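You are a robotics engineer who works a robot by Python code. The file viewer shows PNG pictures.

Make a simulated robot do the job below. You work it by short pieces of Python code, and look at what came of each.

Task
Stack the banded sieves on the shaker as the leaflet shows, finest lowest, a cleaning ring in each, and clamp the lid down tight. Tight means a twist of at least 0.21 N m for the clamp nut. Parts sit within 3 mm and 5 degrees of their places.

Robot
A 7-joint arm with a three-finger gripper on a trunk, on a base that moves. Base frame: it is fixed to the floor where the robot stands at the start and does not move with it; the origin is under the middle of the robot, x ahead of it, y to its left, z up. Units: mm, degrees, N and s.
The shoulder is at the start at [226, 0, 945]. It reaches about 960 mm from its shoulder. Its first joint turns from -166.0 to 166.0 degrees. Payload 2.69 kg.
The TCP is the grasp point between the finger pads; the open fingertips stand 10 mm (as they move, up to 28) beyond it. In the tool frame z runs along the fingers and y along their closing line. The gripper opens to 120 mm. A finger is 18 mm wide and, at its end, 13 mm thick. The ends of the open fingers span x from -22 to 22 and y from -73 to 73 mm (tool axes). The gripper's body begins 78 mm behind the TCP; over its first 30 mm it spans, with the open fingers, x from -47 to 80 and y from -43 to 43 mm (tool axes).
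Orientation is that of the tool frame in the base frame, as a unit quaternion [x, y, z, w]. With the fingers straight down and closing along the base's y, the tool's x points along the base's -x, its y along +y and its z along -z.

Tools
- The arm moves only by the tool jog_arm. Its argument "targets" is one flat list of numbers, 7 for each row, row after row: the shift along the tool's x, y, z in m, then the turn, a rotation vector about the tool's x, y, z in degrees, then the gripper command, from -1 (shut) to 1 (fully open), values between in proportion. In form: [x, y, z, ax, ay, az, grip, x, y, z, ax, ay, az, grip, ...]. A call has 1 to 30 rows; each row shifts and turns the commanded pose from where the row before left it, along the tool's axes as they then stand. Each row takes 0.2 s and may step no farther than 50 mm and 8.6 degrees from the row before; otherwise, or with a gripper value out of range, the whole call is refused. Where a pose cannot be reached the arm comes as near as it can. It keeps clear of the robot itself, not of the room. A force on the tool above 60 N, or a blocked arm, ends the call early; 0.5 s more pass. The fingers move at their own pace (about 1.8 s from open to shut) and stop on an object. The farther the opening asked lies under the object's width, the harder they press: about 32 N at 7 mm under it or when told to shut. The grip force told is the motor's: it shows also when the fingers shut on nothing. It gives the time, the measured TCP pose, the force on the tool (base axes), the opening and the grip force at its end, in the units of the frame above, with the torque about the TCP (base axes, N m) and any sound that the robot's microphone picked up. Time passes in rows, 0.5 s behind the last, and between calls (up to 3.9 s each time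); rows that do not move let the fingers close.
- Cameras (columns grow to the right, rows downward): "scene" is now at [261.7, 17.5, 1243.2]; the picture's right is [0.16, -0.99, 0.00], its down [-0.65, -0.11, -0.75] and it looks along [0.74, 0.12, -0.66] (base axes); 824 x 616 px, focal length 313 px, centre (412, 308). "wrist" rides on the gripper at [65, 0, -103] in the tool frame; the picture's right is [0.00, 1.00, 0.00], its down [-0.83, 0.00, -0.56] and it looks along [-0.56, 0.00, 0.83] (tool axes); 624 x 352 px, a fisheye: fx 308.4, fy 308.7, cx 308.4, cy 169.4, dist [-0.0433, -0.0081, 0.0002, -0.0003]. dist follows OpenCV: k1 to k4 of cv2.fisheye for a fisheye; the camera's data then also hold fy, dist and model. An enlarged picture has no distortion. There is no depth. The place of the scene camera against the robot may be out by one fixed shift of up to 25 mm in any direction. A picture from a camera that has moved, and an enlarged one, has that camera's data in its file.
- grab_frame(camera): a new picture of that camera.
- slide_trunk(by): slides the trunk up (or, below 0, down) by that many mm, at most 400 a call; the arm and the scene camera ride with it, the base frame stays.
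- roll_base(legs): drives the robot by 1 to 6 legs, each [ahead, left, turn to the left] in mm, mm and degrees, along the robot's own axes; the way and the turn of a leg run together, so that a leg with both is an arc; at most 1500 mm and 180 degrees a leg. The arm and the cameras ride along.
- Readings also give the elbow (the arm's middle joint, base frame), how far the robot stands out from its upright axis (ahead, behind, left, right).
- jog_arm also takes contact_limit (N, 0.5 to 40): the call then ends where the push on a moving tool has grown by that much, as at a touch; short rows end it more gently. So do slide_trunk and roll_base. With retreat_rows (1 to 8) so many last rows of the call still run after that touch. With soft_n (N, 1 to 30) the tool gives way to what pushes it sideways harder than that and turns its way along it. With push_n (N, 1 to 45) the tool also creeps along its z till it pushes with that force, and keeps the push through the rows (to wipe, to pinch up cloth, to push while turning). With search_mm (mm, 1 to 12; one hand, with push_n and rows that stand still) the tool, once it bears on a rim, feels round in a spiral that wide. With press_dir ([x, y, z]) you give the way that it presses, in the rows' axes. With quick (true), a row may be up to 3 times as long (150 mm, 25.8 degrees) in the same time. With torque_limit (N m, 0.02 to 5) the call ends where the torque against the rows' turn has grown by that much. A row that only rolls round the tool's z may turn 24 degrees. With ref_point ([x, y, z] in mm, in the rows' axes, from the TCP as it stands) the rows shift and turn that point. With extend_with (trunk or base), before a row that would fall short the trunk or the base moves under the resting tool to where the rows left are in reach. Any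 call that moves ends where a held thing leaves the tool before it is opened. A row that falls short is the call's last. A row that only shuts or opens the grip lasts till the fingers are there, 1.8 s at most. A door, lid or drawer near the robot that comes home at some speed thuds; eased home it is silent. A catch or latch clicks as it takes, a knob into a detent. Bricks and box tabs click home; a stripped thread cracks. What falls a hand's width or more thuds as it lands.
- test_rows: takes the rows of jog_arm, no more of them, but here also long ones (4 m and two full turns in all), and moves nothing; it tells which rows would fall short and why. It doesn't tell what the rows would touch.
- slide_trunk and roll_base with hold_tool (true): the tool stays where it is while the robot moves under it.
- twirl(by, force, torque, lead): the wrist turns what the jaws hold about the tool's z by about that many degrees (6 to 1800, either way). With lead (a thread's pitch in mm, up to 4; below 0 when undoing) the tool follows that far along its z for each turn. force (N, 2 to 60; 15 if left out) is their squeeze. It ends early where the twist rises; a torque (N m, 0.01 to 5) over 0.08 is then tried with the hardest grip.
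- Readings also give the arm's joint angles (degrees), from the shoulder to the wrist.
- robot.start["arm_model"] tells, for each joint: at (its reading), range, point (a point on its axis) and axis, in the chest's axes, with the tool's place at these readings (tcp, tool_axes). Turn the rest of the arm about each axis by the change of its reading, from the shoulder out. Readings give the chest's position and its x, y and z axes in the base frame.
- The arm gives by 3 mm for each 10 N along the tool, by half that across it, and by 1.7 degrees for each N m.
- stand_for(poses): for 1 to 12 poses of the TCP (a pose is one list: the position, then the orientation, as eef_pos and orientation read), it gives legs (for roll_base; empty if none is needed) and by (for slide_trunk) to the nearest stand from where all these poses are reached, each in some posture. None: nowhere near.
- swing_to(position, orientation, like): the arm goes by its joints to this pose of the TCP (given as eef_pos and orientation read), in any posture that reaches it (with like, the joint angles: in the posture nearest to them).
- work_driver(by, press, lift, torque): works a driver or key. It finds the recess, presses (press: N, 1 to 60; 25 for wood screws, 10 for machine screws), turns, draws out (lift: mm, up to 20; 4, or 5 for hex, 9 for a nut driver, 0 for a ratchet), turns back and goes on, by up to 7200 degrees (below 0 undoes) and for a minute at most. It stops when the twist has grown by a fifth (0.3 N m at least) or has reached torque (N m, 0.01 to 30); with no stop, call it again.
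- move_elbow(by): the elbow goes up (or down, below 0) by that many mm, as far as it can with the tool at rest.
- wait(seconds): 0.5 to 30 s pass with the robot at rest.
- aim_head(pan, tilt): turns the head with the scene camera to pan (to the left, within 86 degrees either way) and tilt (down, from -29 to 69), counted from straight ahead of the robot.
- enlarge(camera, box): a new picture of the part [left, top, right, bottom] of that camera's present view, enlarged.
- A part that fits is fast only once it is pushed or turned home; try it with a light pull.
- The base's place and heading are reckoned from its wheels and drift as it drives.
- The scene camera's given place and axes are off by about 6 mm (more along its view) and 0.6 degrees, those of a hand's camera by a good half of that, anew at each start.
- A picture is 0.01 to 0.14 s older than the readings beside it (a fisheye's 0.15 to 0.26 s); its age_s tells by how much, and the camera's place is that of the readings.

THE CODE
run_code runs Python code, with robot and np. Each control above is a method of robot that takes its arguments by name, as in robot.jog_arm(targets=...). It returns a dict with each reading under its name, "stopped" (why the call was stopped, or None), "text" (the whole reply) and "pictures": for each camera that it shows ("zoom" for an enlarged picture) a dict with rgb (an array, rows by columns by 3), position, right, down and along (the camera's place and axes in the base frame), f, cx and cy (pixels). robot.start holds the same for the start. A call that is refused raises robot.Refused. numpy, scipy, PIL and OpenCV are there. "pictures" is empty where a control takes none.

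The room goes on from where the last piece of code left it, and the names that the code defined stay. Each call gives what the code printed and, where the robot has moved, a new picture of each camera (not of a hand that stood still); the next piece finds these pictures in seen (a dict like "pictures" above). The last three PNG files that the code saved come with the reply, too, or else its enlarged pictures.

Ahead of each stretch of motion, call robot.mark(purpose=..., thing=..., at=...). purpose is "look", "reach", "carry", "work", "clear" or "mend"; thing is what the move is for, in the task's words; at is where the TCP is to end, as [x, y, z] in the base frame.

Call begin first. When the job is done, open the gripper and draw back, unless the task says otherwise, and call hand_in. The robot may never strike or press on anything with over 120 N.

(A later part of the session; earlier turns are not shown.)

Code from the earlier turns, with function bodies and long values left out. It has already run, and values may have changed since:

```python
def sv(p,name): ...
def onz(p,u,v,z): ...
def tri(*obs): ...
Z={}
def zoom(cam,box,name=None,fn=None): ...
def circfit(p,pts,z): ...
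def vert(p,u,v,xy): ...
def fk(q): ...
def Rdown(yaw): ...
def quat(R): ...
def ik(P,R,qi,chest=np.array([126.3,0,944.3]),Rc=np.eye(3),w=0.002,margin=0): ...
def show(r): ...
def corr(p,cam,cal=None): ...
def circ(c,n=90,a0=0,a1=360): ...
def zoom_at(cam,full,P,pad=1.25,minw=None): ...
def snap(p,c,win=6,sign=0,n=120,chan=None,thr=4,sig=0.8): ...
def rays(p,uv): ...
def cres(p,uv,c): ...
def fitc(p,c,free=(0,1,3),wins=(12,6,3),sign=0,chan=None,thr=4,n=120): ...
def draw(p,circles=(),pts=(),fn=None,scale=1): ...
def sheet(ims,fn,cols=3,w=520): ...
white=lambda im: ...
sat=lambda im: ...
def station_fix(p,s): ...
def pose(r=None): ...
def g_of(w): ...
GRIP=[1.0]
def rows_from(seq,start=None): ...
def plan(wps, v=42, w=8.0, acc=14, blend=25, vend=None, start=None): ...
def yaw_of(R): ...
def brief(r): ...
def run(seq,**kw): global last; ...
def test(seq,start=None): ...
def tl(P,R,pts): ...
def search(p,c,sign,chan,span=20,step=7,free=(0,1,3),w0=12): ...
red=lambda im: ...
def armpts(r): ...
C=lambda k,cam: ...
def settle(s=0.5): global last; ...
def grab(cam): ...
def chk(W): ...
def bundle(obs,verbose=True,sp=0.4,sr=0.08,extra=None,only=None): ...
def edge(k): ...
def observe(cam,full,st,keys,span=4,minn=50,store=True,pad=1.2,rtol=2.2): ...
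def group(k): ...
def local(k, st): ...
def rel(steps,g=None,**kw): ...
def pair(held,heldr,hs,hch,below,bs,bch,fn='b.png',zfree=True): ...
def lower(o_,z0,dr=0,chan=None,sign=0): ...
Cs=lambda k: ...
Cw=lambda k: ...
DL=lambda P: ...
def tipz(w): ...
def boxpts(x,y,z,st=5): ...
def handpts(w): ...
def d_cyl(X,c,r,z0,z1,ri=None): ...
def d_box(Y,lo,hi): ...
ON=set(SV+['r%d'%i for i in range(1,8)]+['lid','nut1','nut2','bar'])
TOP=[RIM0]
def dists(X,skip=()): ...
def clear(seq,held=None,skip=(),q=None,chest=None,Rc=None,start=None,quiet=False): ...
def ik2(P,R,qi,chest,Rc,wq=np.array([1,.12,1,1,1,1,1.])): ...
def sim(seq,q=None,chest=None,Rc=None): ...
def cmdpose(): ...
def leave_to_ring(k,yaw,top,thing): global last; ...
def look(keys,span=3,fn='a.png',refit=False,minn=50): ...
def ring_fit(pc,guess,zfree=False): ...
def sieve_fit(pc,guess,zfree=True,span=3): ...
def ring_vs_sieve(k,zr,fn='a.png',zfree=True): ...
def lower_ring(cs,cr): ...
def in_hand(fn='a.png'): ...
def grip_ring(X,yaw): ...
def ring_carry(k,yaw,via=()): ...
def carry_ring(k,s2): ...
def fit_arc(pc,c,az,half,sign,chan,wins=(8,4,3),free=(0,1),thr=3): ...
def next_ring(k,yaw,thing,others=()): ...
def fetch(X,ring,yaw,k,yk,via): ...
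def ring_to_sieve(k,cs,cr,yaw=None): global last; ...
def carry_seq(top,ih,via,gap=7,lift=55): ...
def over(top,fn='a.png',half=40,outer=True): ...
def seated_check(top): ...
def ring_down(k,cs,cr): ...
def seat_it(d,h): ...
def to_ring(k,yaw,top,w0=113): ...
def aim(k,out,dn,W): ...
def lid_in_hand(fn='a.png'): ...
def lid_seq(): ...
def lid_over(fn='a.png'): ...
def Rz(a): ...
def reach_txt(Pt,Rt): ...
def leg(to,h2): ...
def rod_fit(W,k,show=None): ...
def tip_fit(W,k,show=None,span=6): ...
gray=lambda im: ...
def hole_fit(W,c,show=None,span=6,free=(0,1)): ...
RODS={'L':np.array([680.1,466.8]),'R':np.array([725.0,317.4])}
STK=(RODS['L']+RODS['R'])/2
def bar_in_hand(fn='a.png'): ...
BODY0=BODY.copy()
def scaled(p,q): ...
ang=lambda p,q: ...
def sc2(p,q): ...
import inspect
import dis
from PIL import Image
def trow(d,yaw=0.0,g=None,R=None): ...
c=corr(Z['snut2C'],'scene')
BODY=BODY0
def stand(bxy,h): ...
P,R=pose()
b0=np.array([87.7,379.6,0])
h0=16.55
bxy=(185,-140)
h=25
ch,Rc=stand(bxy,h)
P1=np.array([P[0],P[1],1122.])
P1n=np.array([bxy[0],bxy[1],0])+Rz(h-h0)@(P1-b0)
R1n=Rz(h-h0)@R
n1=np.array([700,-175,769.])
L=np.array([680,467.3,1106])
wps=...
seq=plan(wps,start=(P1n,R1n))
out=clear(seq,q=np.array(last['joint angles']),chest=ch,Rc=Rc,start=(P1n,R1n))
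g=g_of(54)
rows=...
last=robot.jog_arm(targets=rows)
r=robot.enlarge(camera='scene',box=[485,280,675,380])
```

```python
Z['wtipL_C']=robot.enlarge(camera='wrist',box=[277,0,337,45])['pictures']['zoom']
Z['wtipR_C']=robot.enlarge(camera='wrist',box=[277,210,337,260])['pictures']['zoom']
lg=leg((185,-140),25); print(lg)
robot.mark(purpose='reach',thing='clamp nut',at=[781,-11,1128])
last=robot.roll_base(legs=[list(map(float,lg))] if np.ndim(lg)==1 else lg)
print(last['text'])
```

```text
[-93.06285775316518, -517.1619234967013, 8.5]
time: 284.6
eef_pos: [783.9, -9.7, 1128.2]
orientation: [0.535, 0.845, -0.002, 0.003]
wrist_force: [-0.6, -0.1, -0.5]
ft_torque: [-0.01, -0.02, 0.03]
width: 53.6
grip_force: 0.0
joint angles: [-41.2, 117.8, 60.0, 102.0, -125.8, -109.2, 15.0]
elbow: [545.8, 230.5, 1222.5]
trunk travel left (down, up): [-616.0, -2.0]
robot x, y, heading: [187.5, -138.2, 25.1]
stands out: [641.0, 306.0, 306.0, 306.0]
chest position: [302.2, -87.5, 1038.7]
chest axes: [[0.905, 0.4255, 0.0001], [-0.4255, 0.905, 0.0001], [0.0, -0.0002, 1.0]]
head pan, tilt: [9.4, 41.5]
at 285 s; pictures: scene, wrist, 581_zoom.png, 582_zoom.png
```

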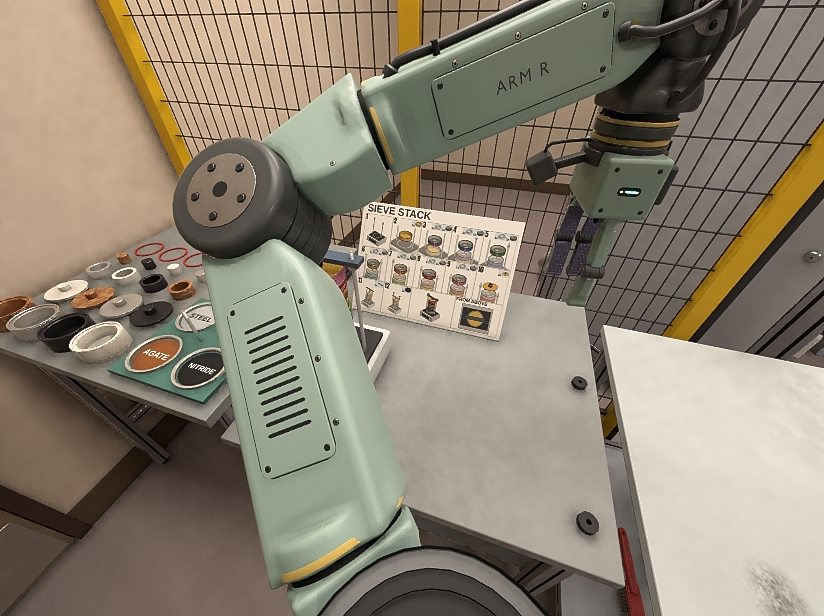

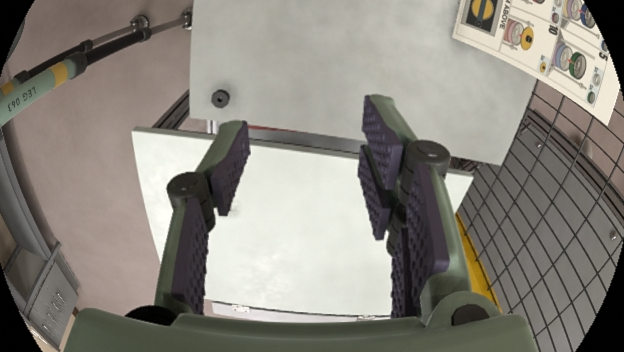

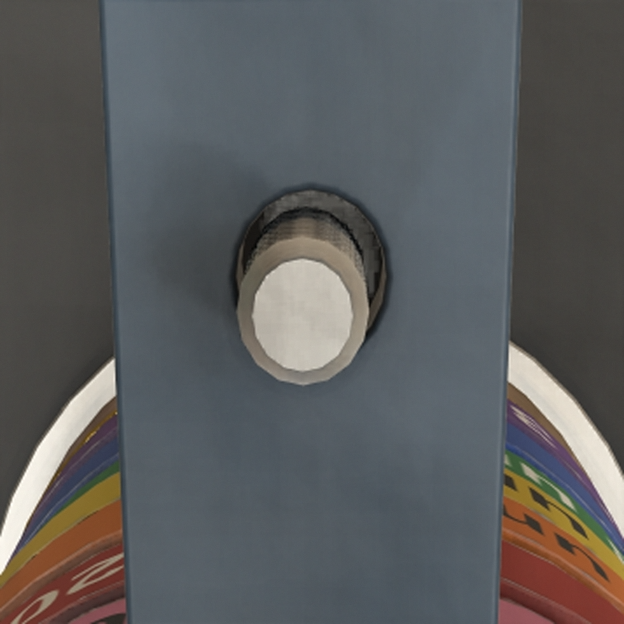

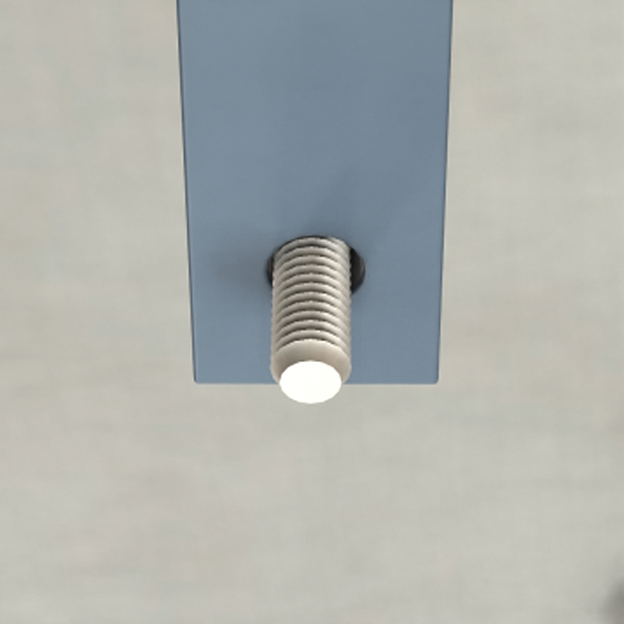

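```python
Z['sn1D']=robot.enlarge(camera='scene',box=[557,500,617,545])['pictures']['zoom']
Z['sn2D']=robot.enlarge(camera='scene',box=[549,360,609,405])['pictures']['zoom']
Z['wn1D']=robot.enlarge(camera='wrist',box=[200,78,242,120])['pictures']['zoom']
Z['srodD']=robot.enlarge(camera='scene',box=[320,232,380,277])['pictures']['zoom']
S=Image.new('RGB',(1648,1240))
for i,k in enumerate(['sn1D','sn2D','wn1D','srodD']): S.paste(Image.fromarray(Z[k]['rgb']),((i%2)*824,(i//2)*616))
S.save('a.png')
```

```text
at 285 s; pictures: a.png
```

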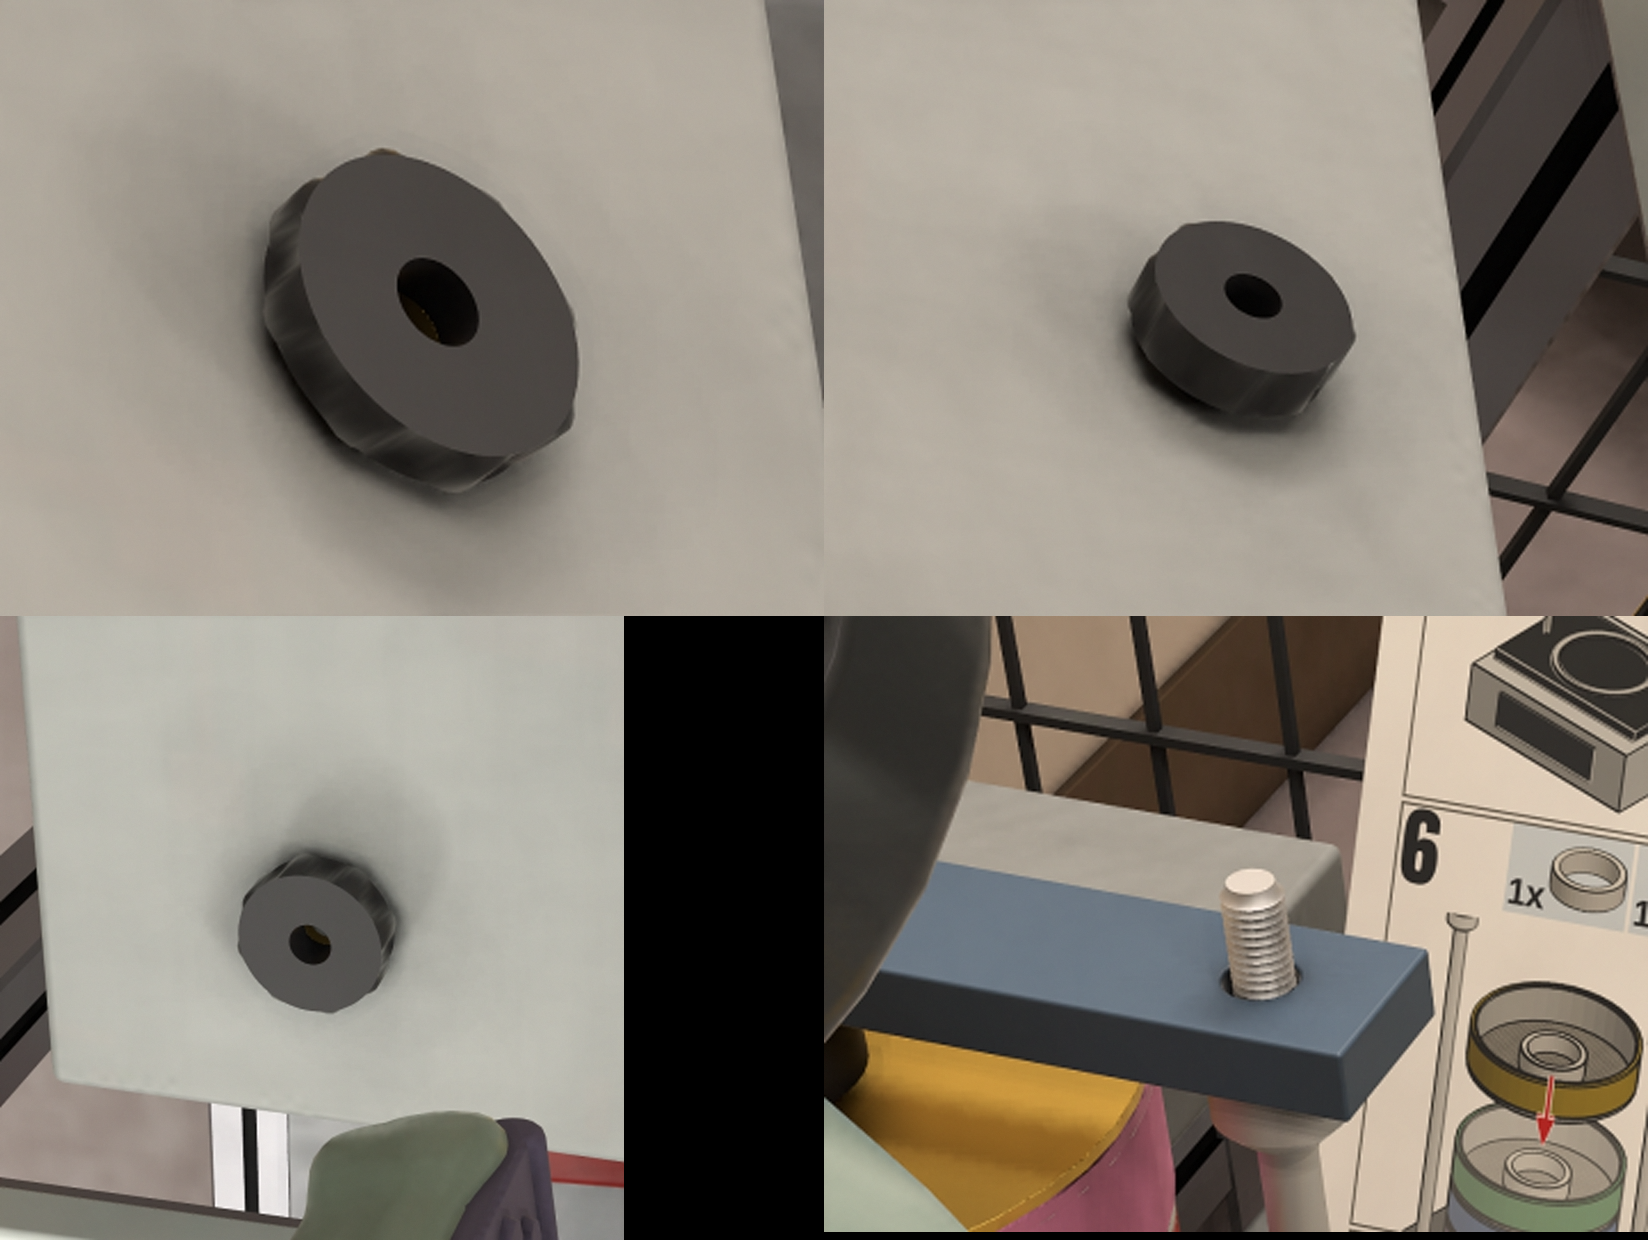

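```python
s1=corr(Z['sn1D'],'scene'); s2=corr(Z['sn2D'],'scene'); w1=corr(Z['wn1D'],'wrist'); sr=corr(Z['srodD'],'scene')
print(tri((s1,438,302),(w1,310,944-616)))
for z in [752,754,756]:
    print(z,onz(s1,438,302,z),onz(w1,310,944-616,z),onz(s2,1253-824,296,z))
n1=onz(s1,438,302,754); n2=onz(s2,1253-824,296,754)
print('tipR',[onz(sr,1250-824,882-616,z) for z in (1065,1067,1069)])
# side height of disc
a=onz(s2,1290-824,373,754); print(a,np.linalg.norm(a[:2]-n2[:2]), vert(s2,1275-824,417,a[:2]))
print(s1['position'])
```

```text
(array([ 695.605, -173.58 ,  756.782]), [1.8, 1.8])
752 [ 698.875 -176.583  752.   ] [ 694.512 -173.935  752.   ] [ 976.931 -103.337  752.   ]
754 [ 697.89  -176.071  754.   ] [ 694.765 -172.978  754.   ] [ 975.    -103.074  754.   ]
756 [ 696.906 -175.559  756.   ] [ 695.019 -172.022  756.   ] [ 973.068 -102.811  756.   ]
tipR [array([ 733.052,  317.076, 1065.   ]), array([ 730.694,  314.572, 1067.   ]), array([ 728.336,  312.069, 1069.   ])]
[ 962.595 -111.441  754.   ] 14.96272151554 [ 962.37  -112.875  743.231]
[ 409.744  -26.214 1339.21 ]
at 285 s; pictures: none, as the robot has not moved
```

```python
RODS['R']=np.array([731,315.]); RODS['L']=np.array([686,464.5]); STK=np.array([708.5,389.7])
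n1=np.array([696,-174.,769])
g=GRIP[0]
seq=plan([(n1+[5,10,130],Rdown(0),g,42),(n1+[0,0,42],Rdown(10),g,30)])
clear(seq); print(test(seq))
robot.mark(purpose='reach',thing='clamp nut',at=list(n1))
run(seq); settle()
W=grab('wrist'); sv(W,'w.png')
```

```text
14 rows; hand [('nut1', (27.8, 13)), ('nut2', (253.3, 12)), ('rodR', (286.2, 0)), ('stack', (324.5, 0)), ('leaflet', (350.2, 0))] 
   arm [('rodR', (164, 11)), ('stack', (184, 7)), ('nut1', (248, 13))] ikerr 0.2 end q [ -17.984  118.143  100.483  136.994 -103.276  -62.971  -97.975] elbow [ 650.198  148.948 1202.829]
14 rows: every row is in reach
None
t 287.8 P [ 694.7 -173.3  810.9] yaw 10.2 zaxis [-0.01, 0.11] w 53.6 gf 0.3 F [0.1, 0.1, 0.5] T [-0.01, -0.03, 0.03] 
  q [-20.1, 104.7, 94.3, 137.4, -97.0, -76.4, -100.8] elbow [661.3, 178.7, 1128.1] chest [302.2, -87.5, 1038.8] stopped: None
  >> joints allow a turn about the tool's z of: [270.0, -70.0]
at 288 s; pictures: scene, wrist, w.png
```

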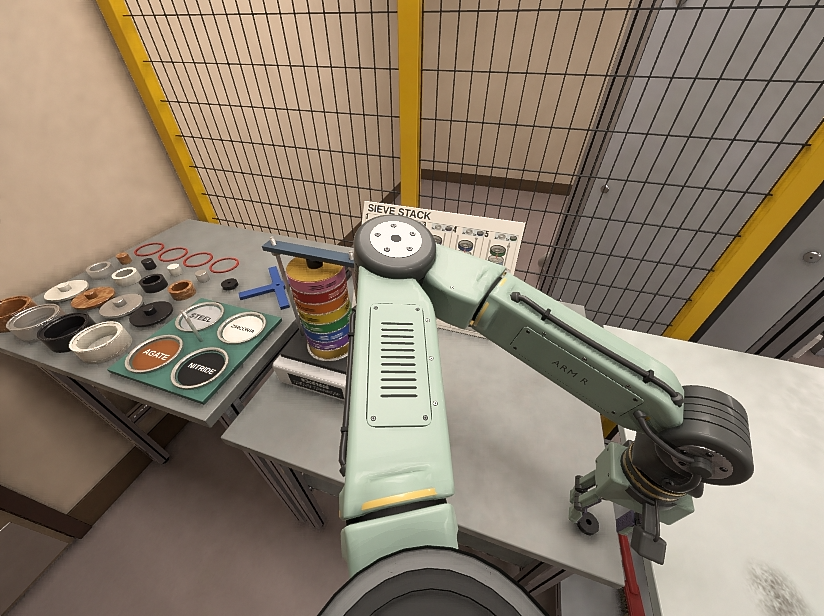

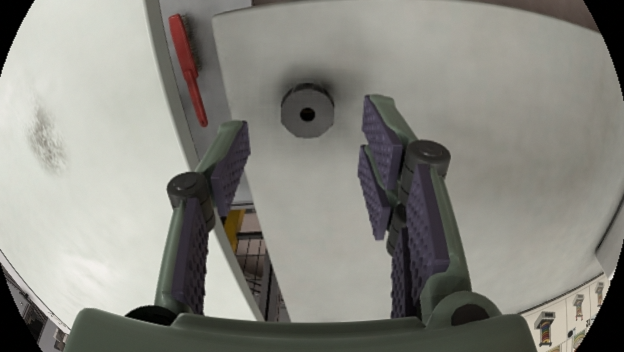

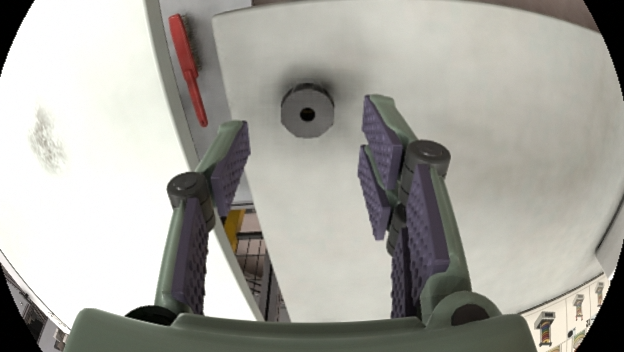

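```python
Z['wn1E']=robot.enlarge(camera='wrist',box=[267,72,347,152])['pictures']['zoom']
Z['stipL']=robot.enlarge(camera='scene',box=[250,225,310,270])['pictures']['zoom']
W=corr(Z['wn1E'],'wrist')
P,R=pose(); dn=W['position']-(P+R@[65.3,0,-102.7]); print(dn)
S=Image.new('RGB',(1448,624)); S.paste(Image.fromarray(Z['wn1E']['rgb']),(0,0)); S.paste(Image.fromarray(Z['stipL']['rgb']),(624,0)); S.save('a.png')
```

```text
[-3.677  1.958 -0.429]
at 288 s; pictures: a.png
```

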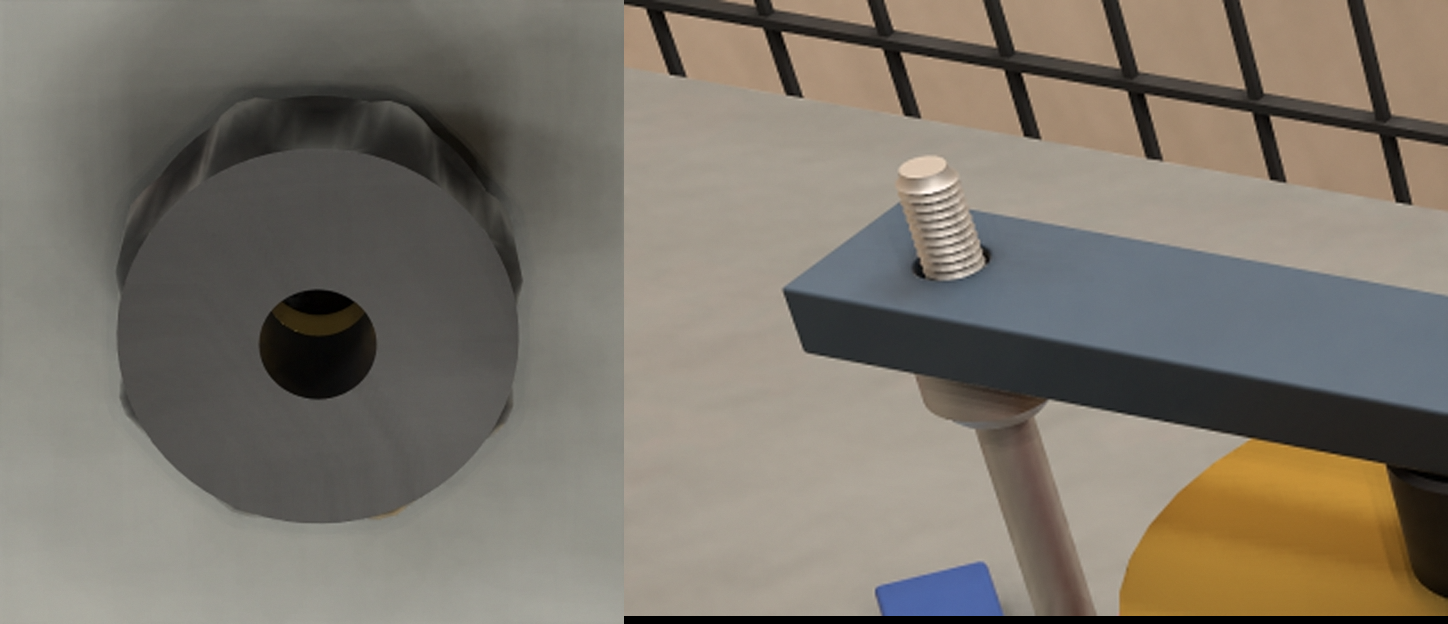

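```python
print(last['eef_pos'],last['orientation'],W['position'],Z['wn1E']['position'])
for z in [752,754,756]:
    c=onz(W,318,344,z); e=[np.linalg.norm(onz(W,u,v,z)[:2]-c[:2]) for u,v in [(118,336),(519,336),(318,149),(318,523),(259,344),(377,344)]]
    print(z,c,c-dn,R.T@(c-dn-P),np.round(e,2))
print(tri((W,318,344),(s1,438,302)), tri((W,318,344),(w1,310,944-616)))
sl=corr(Z['stipL'],'scene'); print([onz(sl,923-624,166,z) for z in (1065,1067,1069)])
```

```text
[694.9, -173.3, 811.2] [-0.088, 0.996, 0.001, 0.001] [ 626.748 -183.014  913.329] [ 630.2 -184.3  913.4]
752 [ 695.739 -171.506  752.   ] [ 699.416 -173.464  752.429] [-4.29  -1.06  58.778] [15.18 15.25 15.13 15.3   4.48  4.48]
754 [ 694.884 -171.648  754.   ] [ 698.561 -173.607  754.429] [-3.427 -1.047 56.776] [14.99 15.06 14.94 15.11  4.43  4.43]
756 [ 694.028 -171.791  756.   ] [ 697.705 -173.749  756.429] [-2.564 -1.034 54.775] [14.8  14.87 14.75 14.93  4.37  4.37]
(array([ 689.78 , -172.473,  768.336]), [1.0, 1.0]) (array([ 694.657, -172.021,  755.298]), [0.4, 0.4])
[array([ 688.355,  467.468, 1065.   ]), array([ 686.323,  463.866, 1067.   ]), array([ 684.291,  460.264, 1069.   ])]
at 288 s; pictures: none, as the robot has not moved
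```

```python
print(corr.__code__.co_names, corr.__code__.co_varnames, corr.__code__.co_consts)
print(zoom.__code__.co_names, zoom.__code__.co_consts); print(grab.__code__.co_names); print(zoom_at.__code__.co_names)
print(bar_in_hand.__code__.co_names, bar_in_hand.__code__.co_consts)
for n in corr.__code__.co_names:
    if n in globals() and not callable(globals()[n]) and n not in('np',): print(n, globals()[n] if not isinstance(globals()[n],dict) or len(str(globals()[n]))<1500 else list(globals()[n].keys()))
dis.dis(corr)
```

```text
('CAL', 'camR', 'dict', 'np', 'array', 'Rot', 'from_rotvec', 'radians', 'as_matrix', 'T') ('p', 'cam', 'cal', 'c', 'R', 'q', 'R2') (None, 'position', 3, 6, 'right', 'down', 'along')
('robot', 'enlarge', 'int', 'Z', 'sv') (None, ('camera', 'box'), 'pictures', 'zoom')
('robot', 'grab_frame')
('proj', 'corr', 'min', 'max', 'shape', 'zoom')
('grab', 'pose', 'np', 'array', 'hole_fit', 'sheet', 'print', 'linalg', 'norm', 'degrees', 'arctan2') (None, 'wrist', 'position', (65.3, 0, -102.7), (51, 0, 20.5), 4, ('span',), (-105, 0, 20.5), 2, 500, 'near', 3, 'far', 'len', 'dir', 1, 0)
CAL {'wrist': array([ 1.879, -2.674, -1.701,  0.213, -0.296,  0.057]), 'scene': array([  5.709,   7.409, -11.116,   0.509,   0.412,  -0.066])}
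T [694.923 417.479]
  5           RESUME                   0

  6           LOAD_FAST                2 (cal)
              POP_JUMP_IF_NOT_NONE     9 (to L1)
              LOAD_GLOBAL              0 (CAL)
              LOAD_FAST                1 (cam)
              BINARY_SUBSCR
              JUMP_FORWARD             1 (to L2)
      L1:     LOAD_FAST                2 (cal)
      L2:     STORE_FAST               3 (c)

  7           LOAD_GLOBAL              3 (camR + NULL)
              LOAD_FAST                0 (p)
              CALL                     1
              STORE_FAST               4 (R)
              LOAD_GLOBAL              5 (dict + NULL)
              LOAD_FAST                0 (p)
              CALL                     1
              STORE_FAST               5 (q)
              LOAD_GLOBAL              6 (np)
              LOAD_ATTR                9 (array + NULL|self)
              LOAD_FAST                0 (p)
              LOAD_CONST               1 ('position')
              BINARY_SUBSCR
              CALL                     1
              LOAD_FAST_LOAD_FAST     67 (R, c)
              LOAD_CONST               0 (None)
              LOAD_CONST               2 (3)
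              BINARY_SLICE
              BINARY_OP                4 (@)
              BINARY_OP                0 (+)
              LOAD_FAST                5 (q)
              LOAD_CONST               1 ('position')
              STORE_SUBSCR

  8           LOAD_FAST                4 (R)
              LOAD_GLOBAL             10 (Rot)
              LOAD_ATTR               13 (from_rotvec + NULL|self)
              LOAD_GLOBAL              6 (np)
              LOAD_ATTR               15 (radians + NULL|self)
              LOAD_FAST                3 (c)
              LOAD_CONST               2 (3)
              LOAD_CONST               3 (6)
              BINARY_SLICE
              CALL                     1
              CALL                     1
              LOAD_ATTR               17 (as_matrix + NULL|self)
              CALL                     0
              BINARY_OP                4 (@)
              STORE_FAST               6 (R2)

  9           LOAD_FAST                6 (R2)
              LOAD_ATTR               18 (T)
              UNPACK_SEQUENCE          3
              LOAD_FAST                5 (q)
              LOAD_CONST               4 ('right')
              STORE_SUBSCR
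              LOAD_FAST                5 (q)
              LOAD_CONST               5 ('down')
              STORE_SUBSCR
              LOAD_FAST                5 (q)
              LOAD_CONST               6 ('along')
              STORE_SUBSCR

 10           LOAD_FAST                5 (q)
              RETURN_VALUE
at 288 s; pictures: none, as the robot has not moved
```

```python
def wcam(box,name=None):
    raw=robot.enlarge(camera='wrist',box=box)['pictures']['zoom']
    if name: Z[name]=raw
    P,R=pose(); dn=np.array(raw['position'])-(P+R@[65.3,0,-102.7])
    c=corr(raw,'wrist'); c['position']=c['position']-dn
    return c
robot.mark(purpose='reach',thing='clamp nut',at=[695.1,-172.3,769.5])
P,R=pose()
seq=plan([(np.array([695.1,-172.3,785.]),Rdown(10.2),g_of(46),20),(np.array([695.1,-172.3,769.7]),Rdown(10.2),g_of(42),9)])
seq.append((seq[-1][0],seq[-1][1],g_of(22)))
run(seq); settle()
W=wcam([255,90,355,190],'wn1G'); Image.fromarray(W['rgb']).save('a.png')
```

```text
t 290.7 P [ 694.2 -172.2  769.7] yaw 10.1 zaxis [-0.24, 0.09] w 30.8 gf 31.6 F [0.2, 0.4, -0.2] T [-0.01, -0.04, -0.01] 
  q [-18.6, 101.3, 100.9, 136.9, -90.1, -74.4, -102.1] elbow [674.4, 172.5, 1103.9] chest [302.3, -87.6, 1038.7] stopped: None
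  >> joints allow a turn about the tool's z of: [270.0, -70.0]
at 291 s; pictures: scene, wrist, a.png
```

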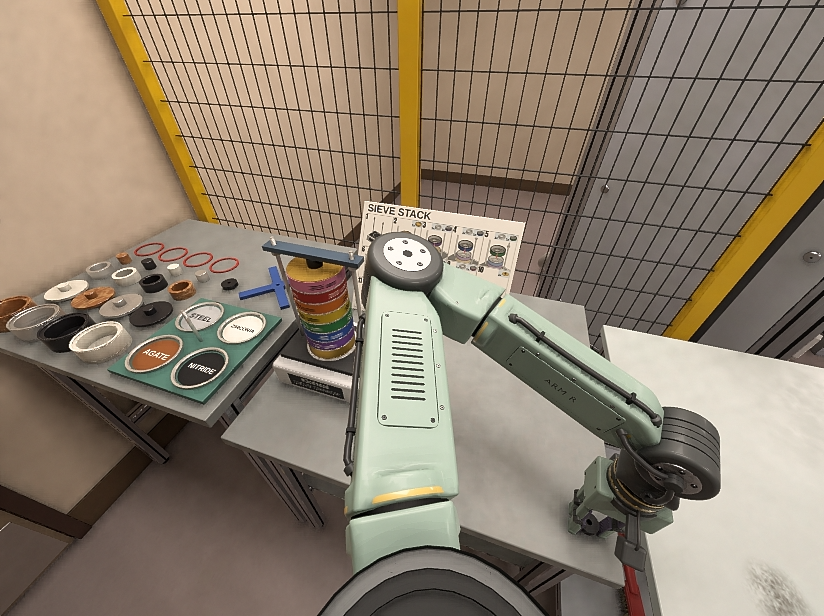

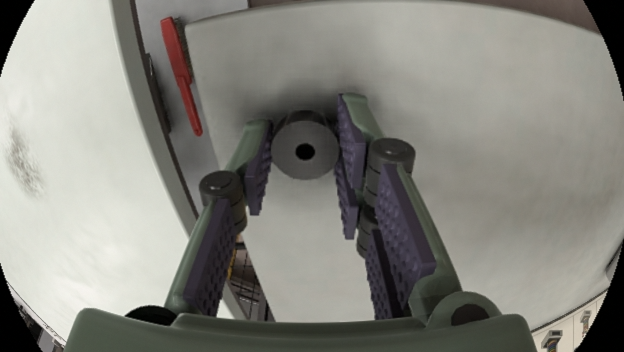

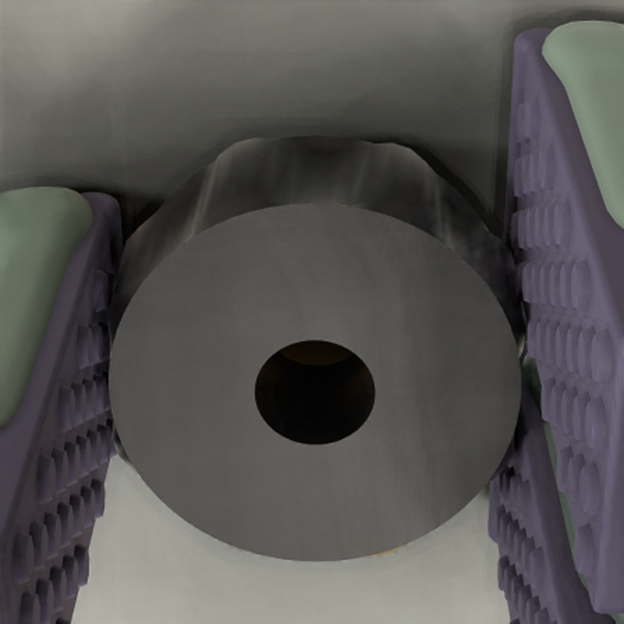

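```python
def tcam(raw):
    # wrist zoom expressed in tool frame
    P,R=pose(); c=corr(raw,'wrist'); q=dict(c)
    q['position']=R.T@(c['position']-np.array(raw['position']))+np.array([65.3,0,-102.7])
    for k in ('right','down','along'): q[k]=R.T@c[k]
    return q
Tn=tcam(Z['wn1G'])
for z in [13,14,15,16,17]:
    c=onz(Tn,315,392.5,z); e=[np.linalg.norm(onz(Tn,u,v,z)[:2]-c[:2]) for u,v in [(109,382),(521,382),(315,203),(315,561)]]
    print(z,c,np.round(e,2))
g=GRIP[0]; P,R=pose()
L=np.array([686.3,464,1140.])
wps=[(P+[0,0,60],Rdown(12),g,30),(np.array([715,-110,960.]),Rdown(45),g,42),(np.array([720,60,1110.]),Rdown(90),g,42),(np.array([680,270,1145.]),Rdown(125),g,42),(L,Rdown(150),g,42)]
seq=plan(wps,blend=60)
clear(seq); test(seq)
```

```text
13 [ 0.602  0.233 13.   ] [14.82 14.83 14.85 14.93]
14 [ 0.015  0.218 14.   ] [14.95 14.95 14.97 15.06]
15 [-0.572  0.204 15.   ] [15.08 15.08 15.1  15.19]
16 [-1.159  0.19  16.   ] [15.21 15.21 15.23 15.32]
17 [-1.746  0.176 17.   ] [15.34 15.34 15.36 15.45]
24 rows; hand [('nut1', (-7.1, 0)), ('rodL', (46.3, 23)), ('rodR', (54.1, 18)), ('stack', (70.6, 23)), ('nut2', (249.5, 0))] 
   arm [('rodR', (86, 3)), ('stack', (99, 6)), ('rodL', (182, 8))] ikerr 0.2 end q [ -64.754  118.02    78.806   52.34  -107.149 -115.    -119.031] elbow [ 427.765  269.481 1213.814]
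24 rows: every row is in reach
at 291 s; pictures: scene, wrist
```

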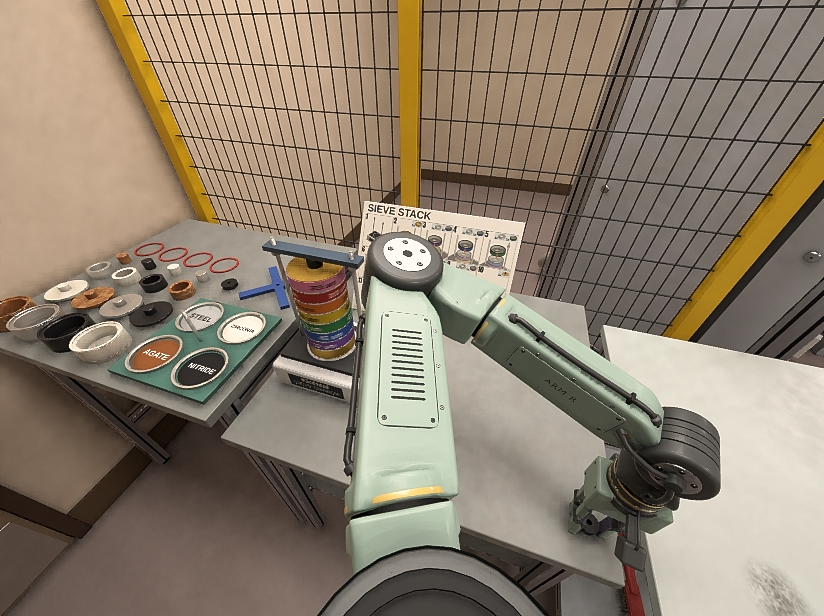

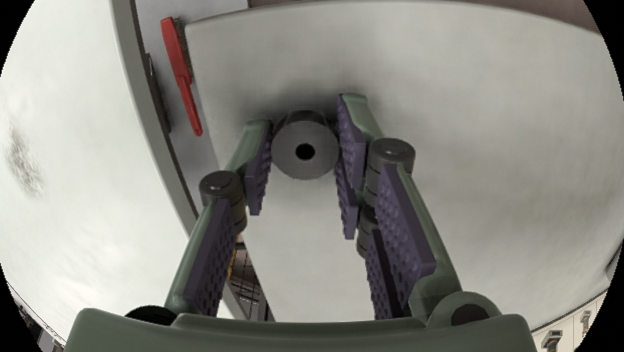

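```python
ON.discard('nut1')
L=np.array([686.3,464,1142.])
wps[-1]=(L,Rdown(152),g,42)
seq=plan(wps,blend=60); test(seq)
robot.mark(purpose='carry',thing='clamp nut',at=[686,464,1098])
run(seq); settle()
W=wcam([265,85,345,165],'wL1'); 
Z['sL1']=robot.enlarge(camera='scene',box=[235,185,335,260])['pictures']['zoom']
S=Image.new('RGB',(1448,624)); S.paste(Image.fromarray(W['rgb']),(0,0)); S.paste(Image.fromarray(Z['sL1']['rgb']),(624,0)); S.save('a.png')
```

```text
24 rows: every row is in reach
t 296.5 P [ 686.4  462.5 1139.3] yaw 152.0 zaxis [0.22, -0.06] w 30.8 gf 31.7 F [0.0, -0.1, 0.7] T [-0.05, 0.03, 0.01] 
  q [-65.1, 117.9, 78.3, 52.9, -107.3, -115.0, -121.5] elbow [423.4, 269.1, 1212.0] chest [301.7, -87.0, 1038.6] stopped: None
  >> joints allow a turn about the tool's z of: [290.0, -50.0]
at 297 s; pictures: scene, wrist, a.png
```

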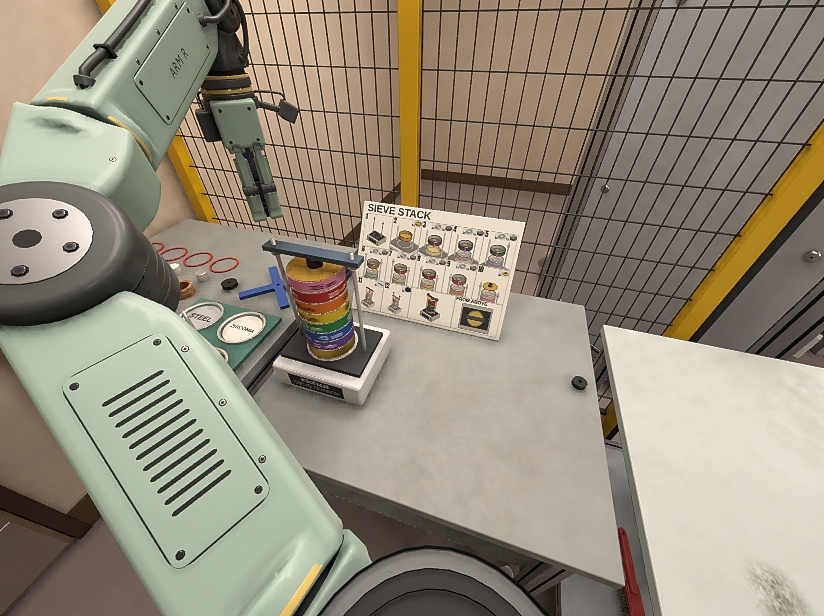

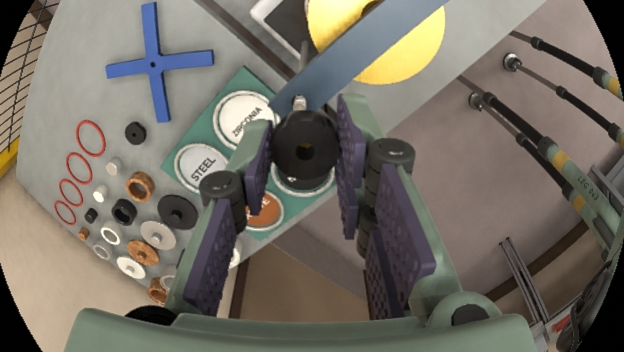

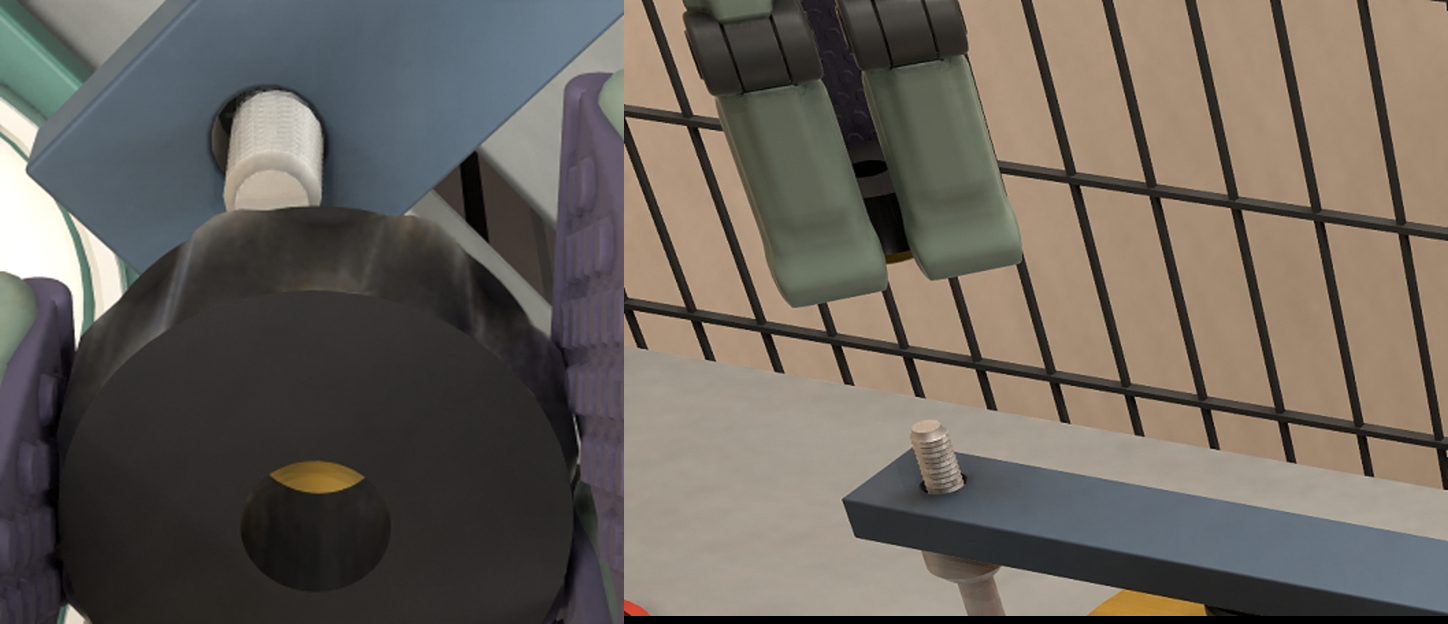

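```python
P,R=pose(); print(P,R[:,2])
for z in [1065,1066,1067,1068]:
    c=onz(W,272,203,z); e=[np.linalg.norm(onz(W,u,v,z)[:2]-c[:2]) for u,v in [(236,203),(308,203),(272,169)]]
    print(z,c,np.round(e,2),R.T@(c-P))
s=corr(Z['sL1'],'scene')
tipS=onz(s,927-624,426,1067); print('scene tip',tipS)
los=tipS[:2]-s['position'][:2]; D=np.linalg.norm(los); los/=D; lat=np.array([los[1],-los[0]])
def at_range(s,u,v,xy):
    # point on the ray at the same horizontal range as xy
    a=s['position']; b=onz(s,u,v,1000.); d=b-a; t=np.linalg.norm(np.array(xy)-a[:2])/np.linalg.norm(d[:2]); return a+t*d
nt=at_range(s,870-624,168,tipS[:2]); print('scene nut top',nt,'lateral(right) nut - tip',(nt-tipS)[:2]@lat, lat, 'dz',nt[2]-tipS[2])
Tn=tcam(Z['wL1']); print(onz(Tn,316,526,14.2))
```

```text
[ 686.5  462.8 1139.5] [ 0.005 -0.003 -1.   ]
1065 [ 684.584  468.399 1065.   ] [2.92 2.92 2.9 ] [-4.799 -4.071 74.469]
1066 [ 684.927  468.179 1066.   ] [2.91 2.91 2.88] [-4.387 -4.037 73.472]
1067 [ 685.27   467.958 1067.   ] [2.89 2.89 2.87] [-3.974 -4.004 72.474]
1068 [ 685.613  467.738 1068.   ] [2.87 2.87 2.85] [-3.561 -3.97  71.477]
scene tip [ 686.212  463.604 1067.   ]
scene nut top [ 690.215  461.323 1123.932] lateral(right) nut - tip 4.607668436586711 [ 0.871 -0.492] dz 56.93247188451369
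[ 0.129  0.216 14.2  ]
at 297 s; pictures: none, as the robot has not moved
```

```python
WL1=W; TIPL=np.array([684.85,468.25,1066.])
nb=P+R@[0.1,0.2,31]
d=TIPL-nb; print(d)
tgt=P+[d[0],d[1],d[2]+3.5]
seq=plan([(tgt+[0,0,12],Rdown(152),g,14),(tgt,Rdown(152),g,8)])
run(seq); settle()
W=wcam([235,65,375,205],'wL2'); 
Z['sL2']=robot.enlarge(camera='scene',box=[243,210,303,255])['pictures']['zoom']
S=Image.new('RGB',(1448,624)); S.paste(Image.fromarray(W['rgb']),(0,0)); S.paste(Image.fromarray(Z['sL2']['rgb']),(624,0)); S.save('a.png')
print(tgt)
```

```text
[ -1.809   5.779 -42.501]
t 298.2 P [ 683.4  469.7 1103.1] yaw 151.9 zaxis [-0.36, -0.03] w 30.8 gf 30.8 F [0.1, 0.0, -0.2] T [0.02, 0.01, -0.02] 
  q [-67.3, 114.5, 78.3, 58.1, -105.7, -112.4, -123.1] elbow [415.3, 278.9, 1195.3] chest [301.6, -86.9, 1038.6] stopped: None
  >> joints allow a turn about the tool's z of: [290.0, -50.0]
[ 684.691  468.579 1100.499]
at 299 s; pictures: scene, wrist, a.png
```

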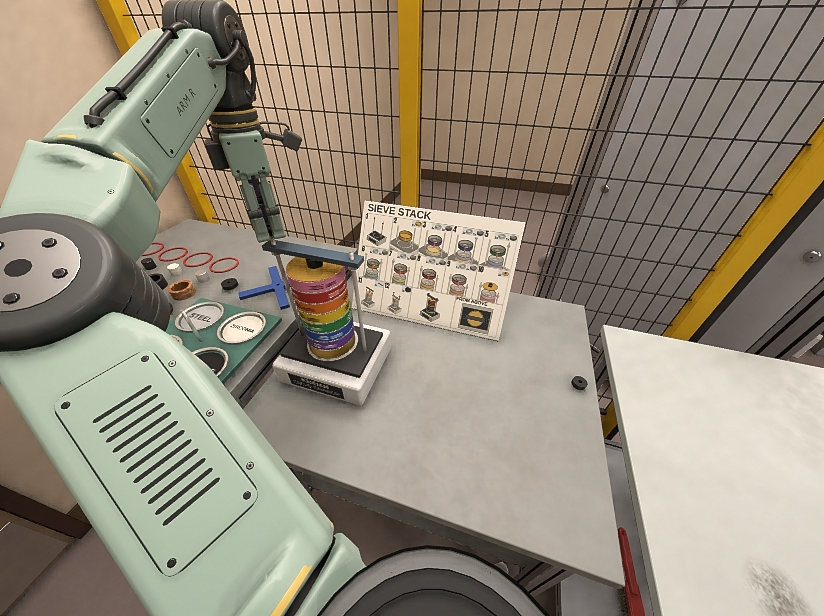

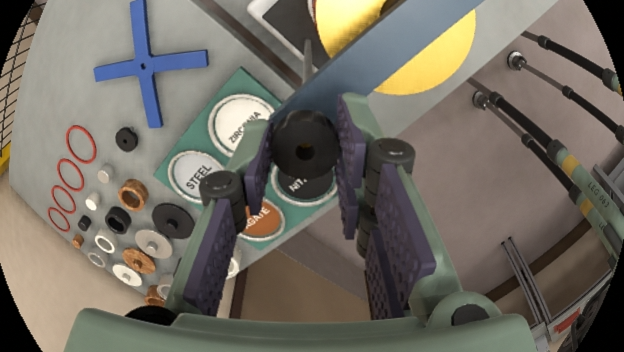

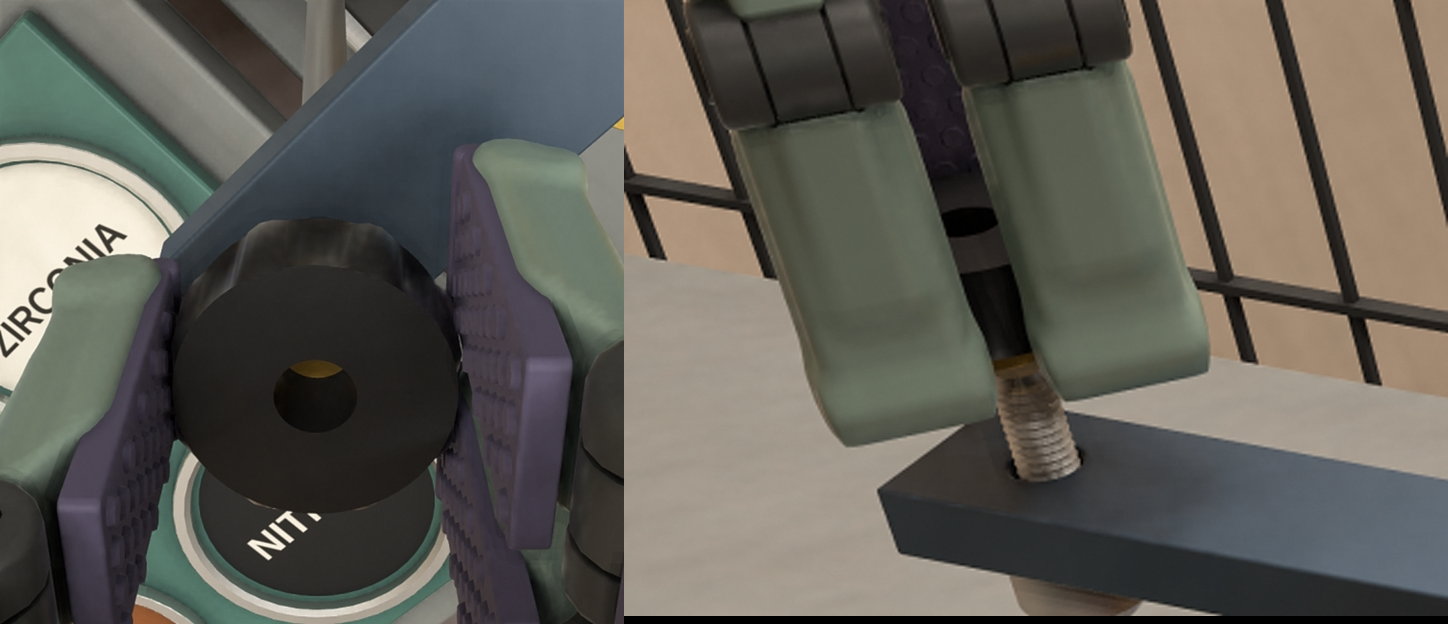

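```python
P,R=pose(); print(P,R[:,2])
s=corr(Z['sL2'],'scene')
rb=onz(s,1046-624,464,1052.5); los=rb[:2]-s['position'][:2]; los/=np.linalg.norm(los); lat=np.array([los[1],-los[0]])
nt=at_range(s,970-624,222,rb[:2]); print(rb,nt,'nut-rod lateral',(nt-rb)[:2]@lat)
# same measure in the earlier free picture: tip vs foot
s0=corr(Z['stipL'],'scene'); rb0=onz(s0,952-624,264,1052.5); t0=at_range(s0,923-624,166,rb0[:2]); print(rb0,t0,(t0-rb0)[:2]@lat)
# wrist: bar edge + corner, rod shaft
def edgeinfo(Wc,pts,z):
    return np.array([onz(Wc,u,v,z) for u,v in pts])
print('prev corner',onz(WL1,28,168,1052.5),'tip',TIPL)
e1=edgeinfo(WL1,[(28,168),(110,88),(210,0)],1052.5); print(e1)
e2=edgeinfo(W,[(165,257),(300,137),(440,8)],1052.5); print(e2)
# shaft
def line_miss(Wc,u,v,xy):
    a=Wc['position']; b=onz(Wc,u,v,900.); d=(b-a)[:2]; d/=np.linalg.norm(d); n=np.array([-d[1],d[0]]); return n,(a[:2]-np.array(xy))@n
print(line_miss(W,325,25,TIPL[:2]), line_miss(W,316,397,TIPL[:2]))
Z['wshaft']=robot.enlarge(camera='wrist',box=[280,35,335,90])['pictures']['zoom']; Image.fromarray(Z['wshaft']['rgb']).save('a.png')
```

```text
[ 685.3  468.9 1102.6] [-0.006 -0.    -1.   ]
[ 686.434  464.663 1052.5  ] [ 686.565  464.588 1087.113] nut-rod lateral 0.1510937530374532
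[ 686.265  464.313 1052.5  ] [ 686.5    464.18  1066.826] 0.27018974876343355
prev corner [ 692.973  488.18  1052.5  ] tip [ 684.85  468.25 1066.  ]
[[ 692.973  488.18  1052.5  ]
 [ 695.735  478.258 1052.5  ]
 [ 698.271  467.067 1052.5  ]]
[[ 693.738  486.257 1052.5  ]
 [ 699.434  463.313 1052.5  ]
 [ 705.194  441.753 1052.5  ]]
(array([-0.476, -0.88 ]), np.float64(0.401111271366296)) (array([-0.486, -0.874]), np.float64(-0.40938503124578607))
at 299 s; pictures: a.png
```

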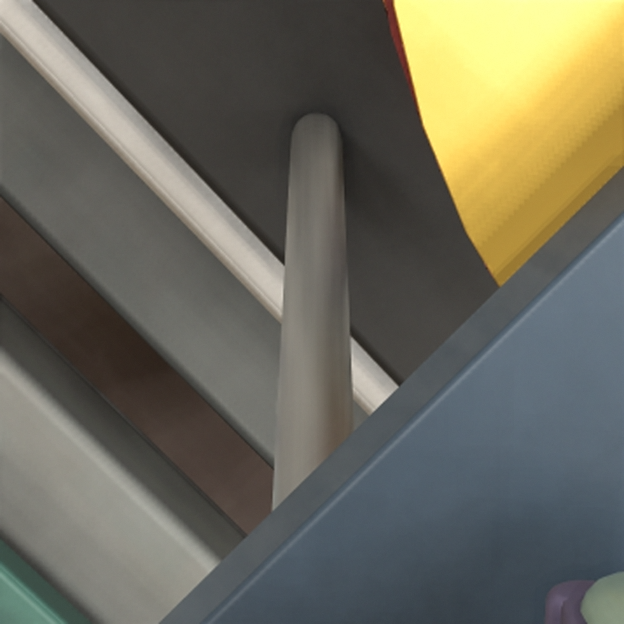

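```python
from scipy import ndimage as ndi
def shaft(name,rows_v,uc,half=60,nut=(0.1,0.2,31)):
    T=tcam(Z[name]); im=Z[name]['rgb'].astype(float); 
    cs=[]
    for v in rows_v:
        pr=im[v-2:v+3].mean(0); gd=np.linalg.norm(ndi.gaussian_filter1d(pr,1.2,axis=0,order=1),axis=1)
        l=uc-half+np.argmax(gd[uc-half:uc-15]); r=uc+15+np.argmax(gd[uc+15:uc+half]); cs.append((v,l,r))
    cs=np.array(cs,float); print(cs.T)
    return T,cs
T,cs=shaft('wshaft',[150,175,200,225,250,400,420],315,45)
def plane_off(T,p1,p2,nut=(0.1,0.2,31)):
    a=T['position']; d1=onz(T,*p1,100.)-a; d2=onz(T,*p2,100.)-a; n=np.cross(d1,d2); n/=np.linalg.norm(n); 
    if n[1]<0:n=-n
    return n,(a-np.array(nut))@n
co=np.polyfit(cs[:,0],cs[:,1:].mean(1),1)
print(plane_off(T,(np.polyval(co,150),150),(np.polyval(co,450),450)))
print(plane_off(T,(316.5,150),(313.5,450)))
```

```text
[[150. 175. 200. 225. 250. 400. 420.]
 [290. 289. 288. 286. 285. 277. 276.]
 [337. 343. 344. 345. 346. 359. 353.]]
(array([0.004, 1.   , 0.005]), np.float64(1.2906809866620668))
(array([-0.011,  1.   ,  0.002]), np.float64(0.6692643078277986))
at 299 s; pictures: none, as the robot has not moved
```

```python
rows=[0,0.0006,0.003,0,0,0,g]+[0,0,0.0015,0,0,0,g]*8
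last=robot.jog_arm(targets=rows,contact_limit=4)
print(last['text'])
Z['sL3']=robot.enlarge(camera='scene',box=[243,210,303,255])['pictures']['zoom']; Image.fromarray(Z['sL3']['rgb']).save('a.png')
```

```text
time: 301.0
eef_pos: [684.5, 468.4, 1089.6]
orientation: [0.97, -0.244, -0.002, 0.004]
wrist_force: [1.3, -3.4, -1.8]
ft_torque: [-0.02, -0.05, 0.05]
width: 30.8
grip_force: 30.7
joint angles: [-68.2, 113.2, 78.0, 60.3, -105.5, -111.5, -124.0]
elbow: [406.1, 285.1, 1185.8]
joints allow a turn about the tool's z of: [290.0, -50.0]
trunk travel left (down, up): [-615.0, -2.0]
robot x, y, heading: [187.6, -138.4, 25.1]
stands out: [771.0, 306.0, 390.0, 306.0]
chest position: [301.8, -87.0, 1038.5]
chest axes: [[0.905, 0.4255, -0.0001], [-0.4255, 0.905, 0.0002], [0.0002, -0.0001, 1.0]]
head pan, tilt: [9.4, 41.5]
stopped in row 9: the force on the tool changed by as much as was asked; the commanded pose now lies on the row's line, as far along as the tool got
at 301 s; pictures: scene, wrist, a.png
```

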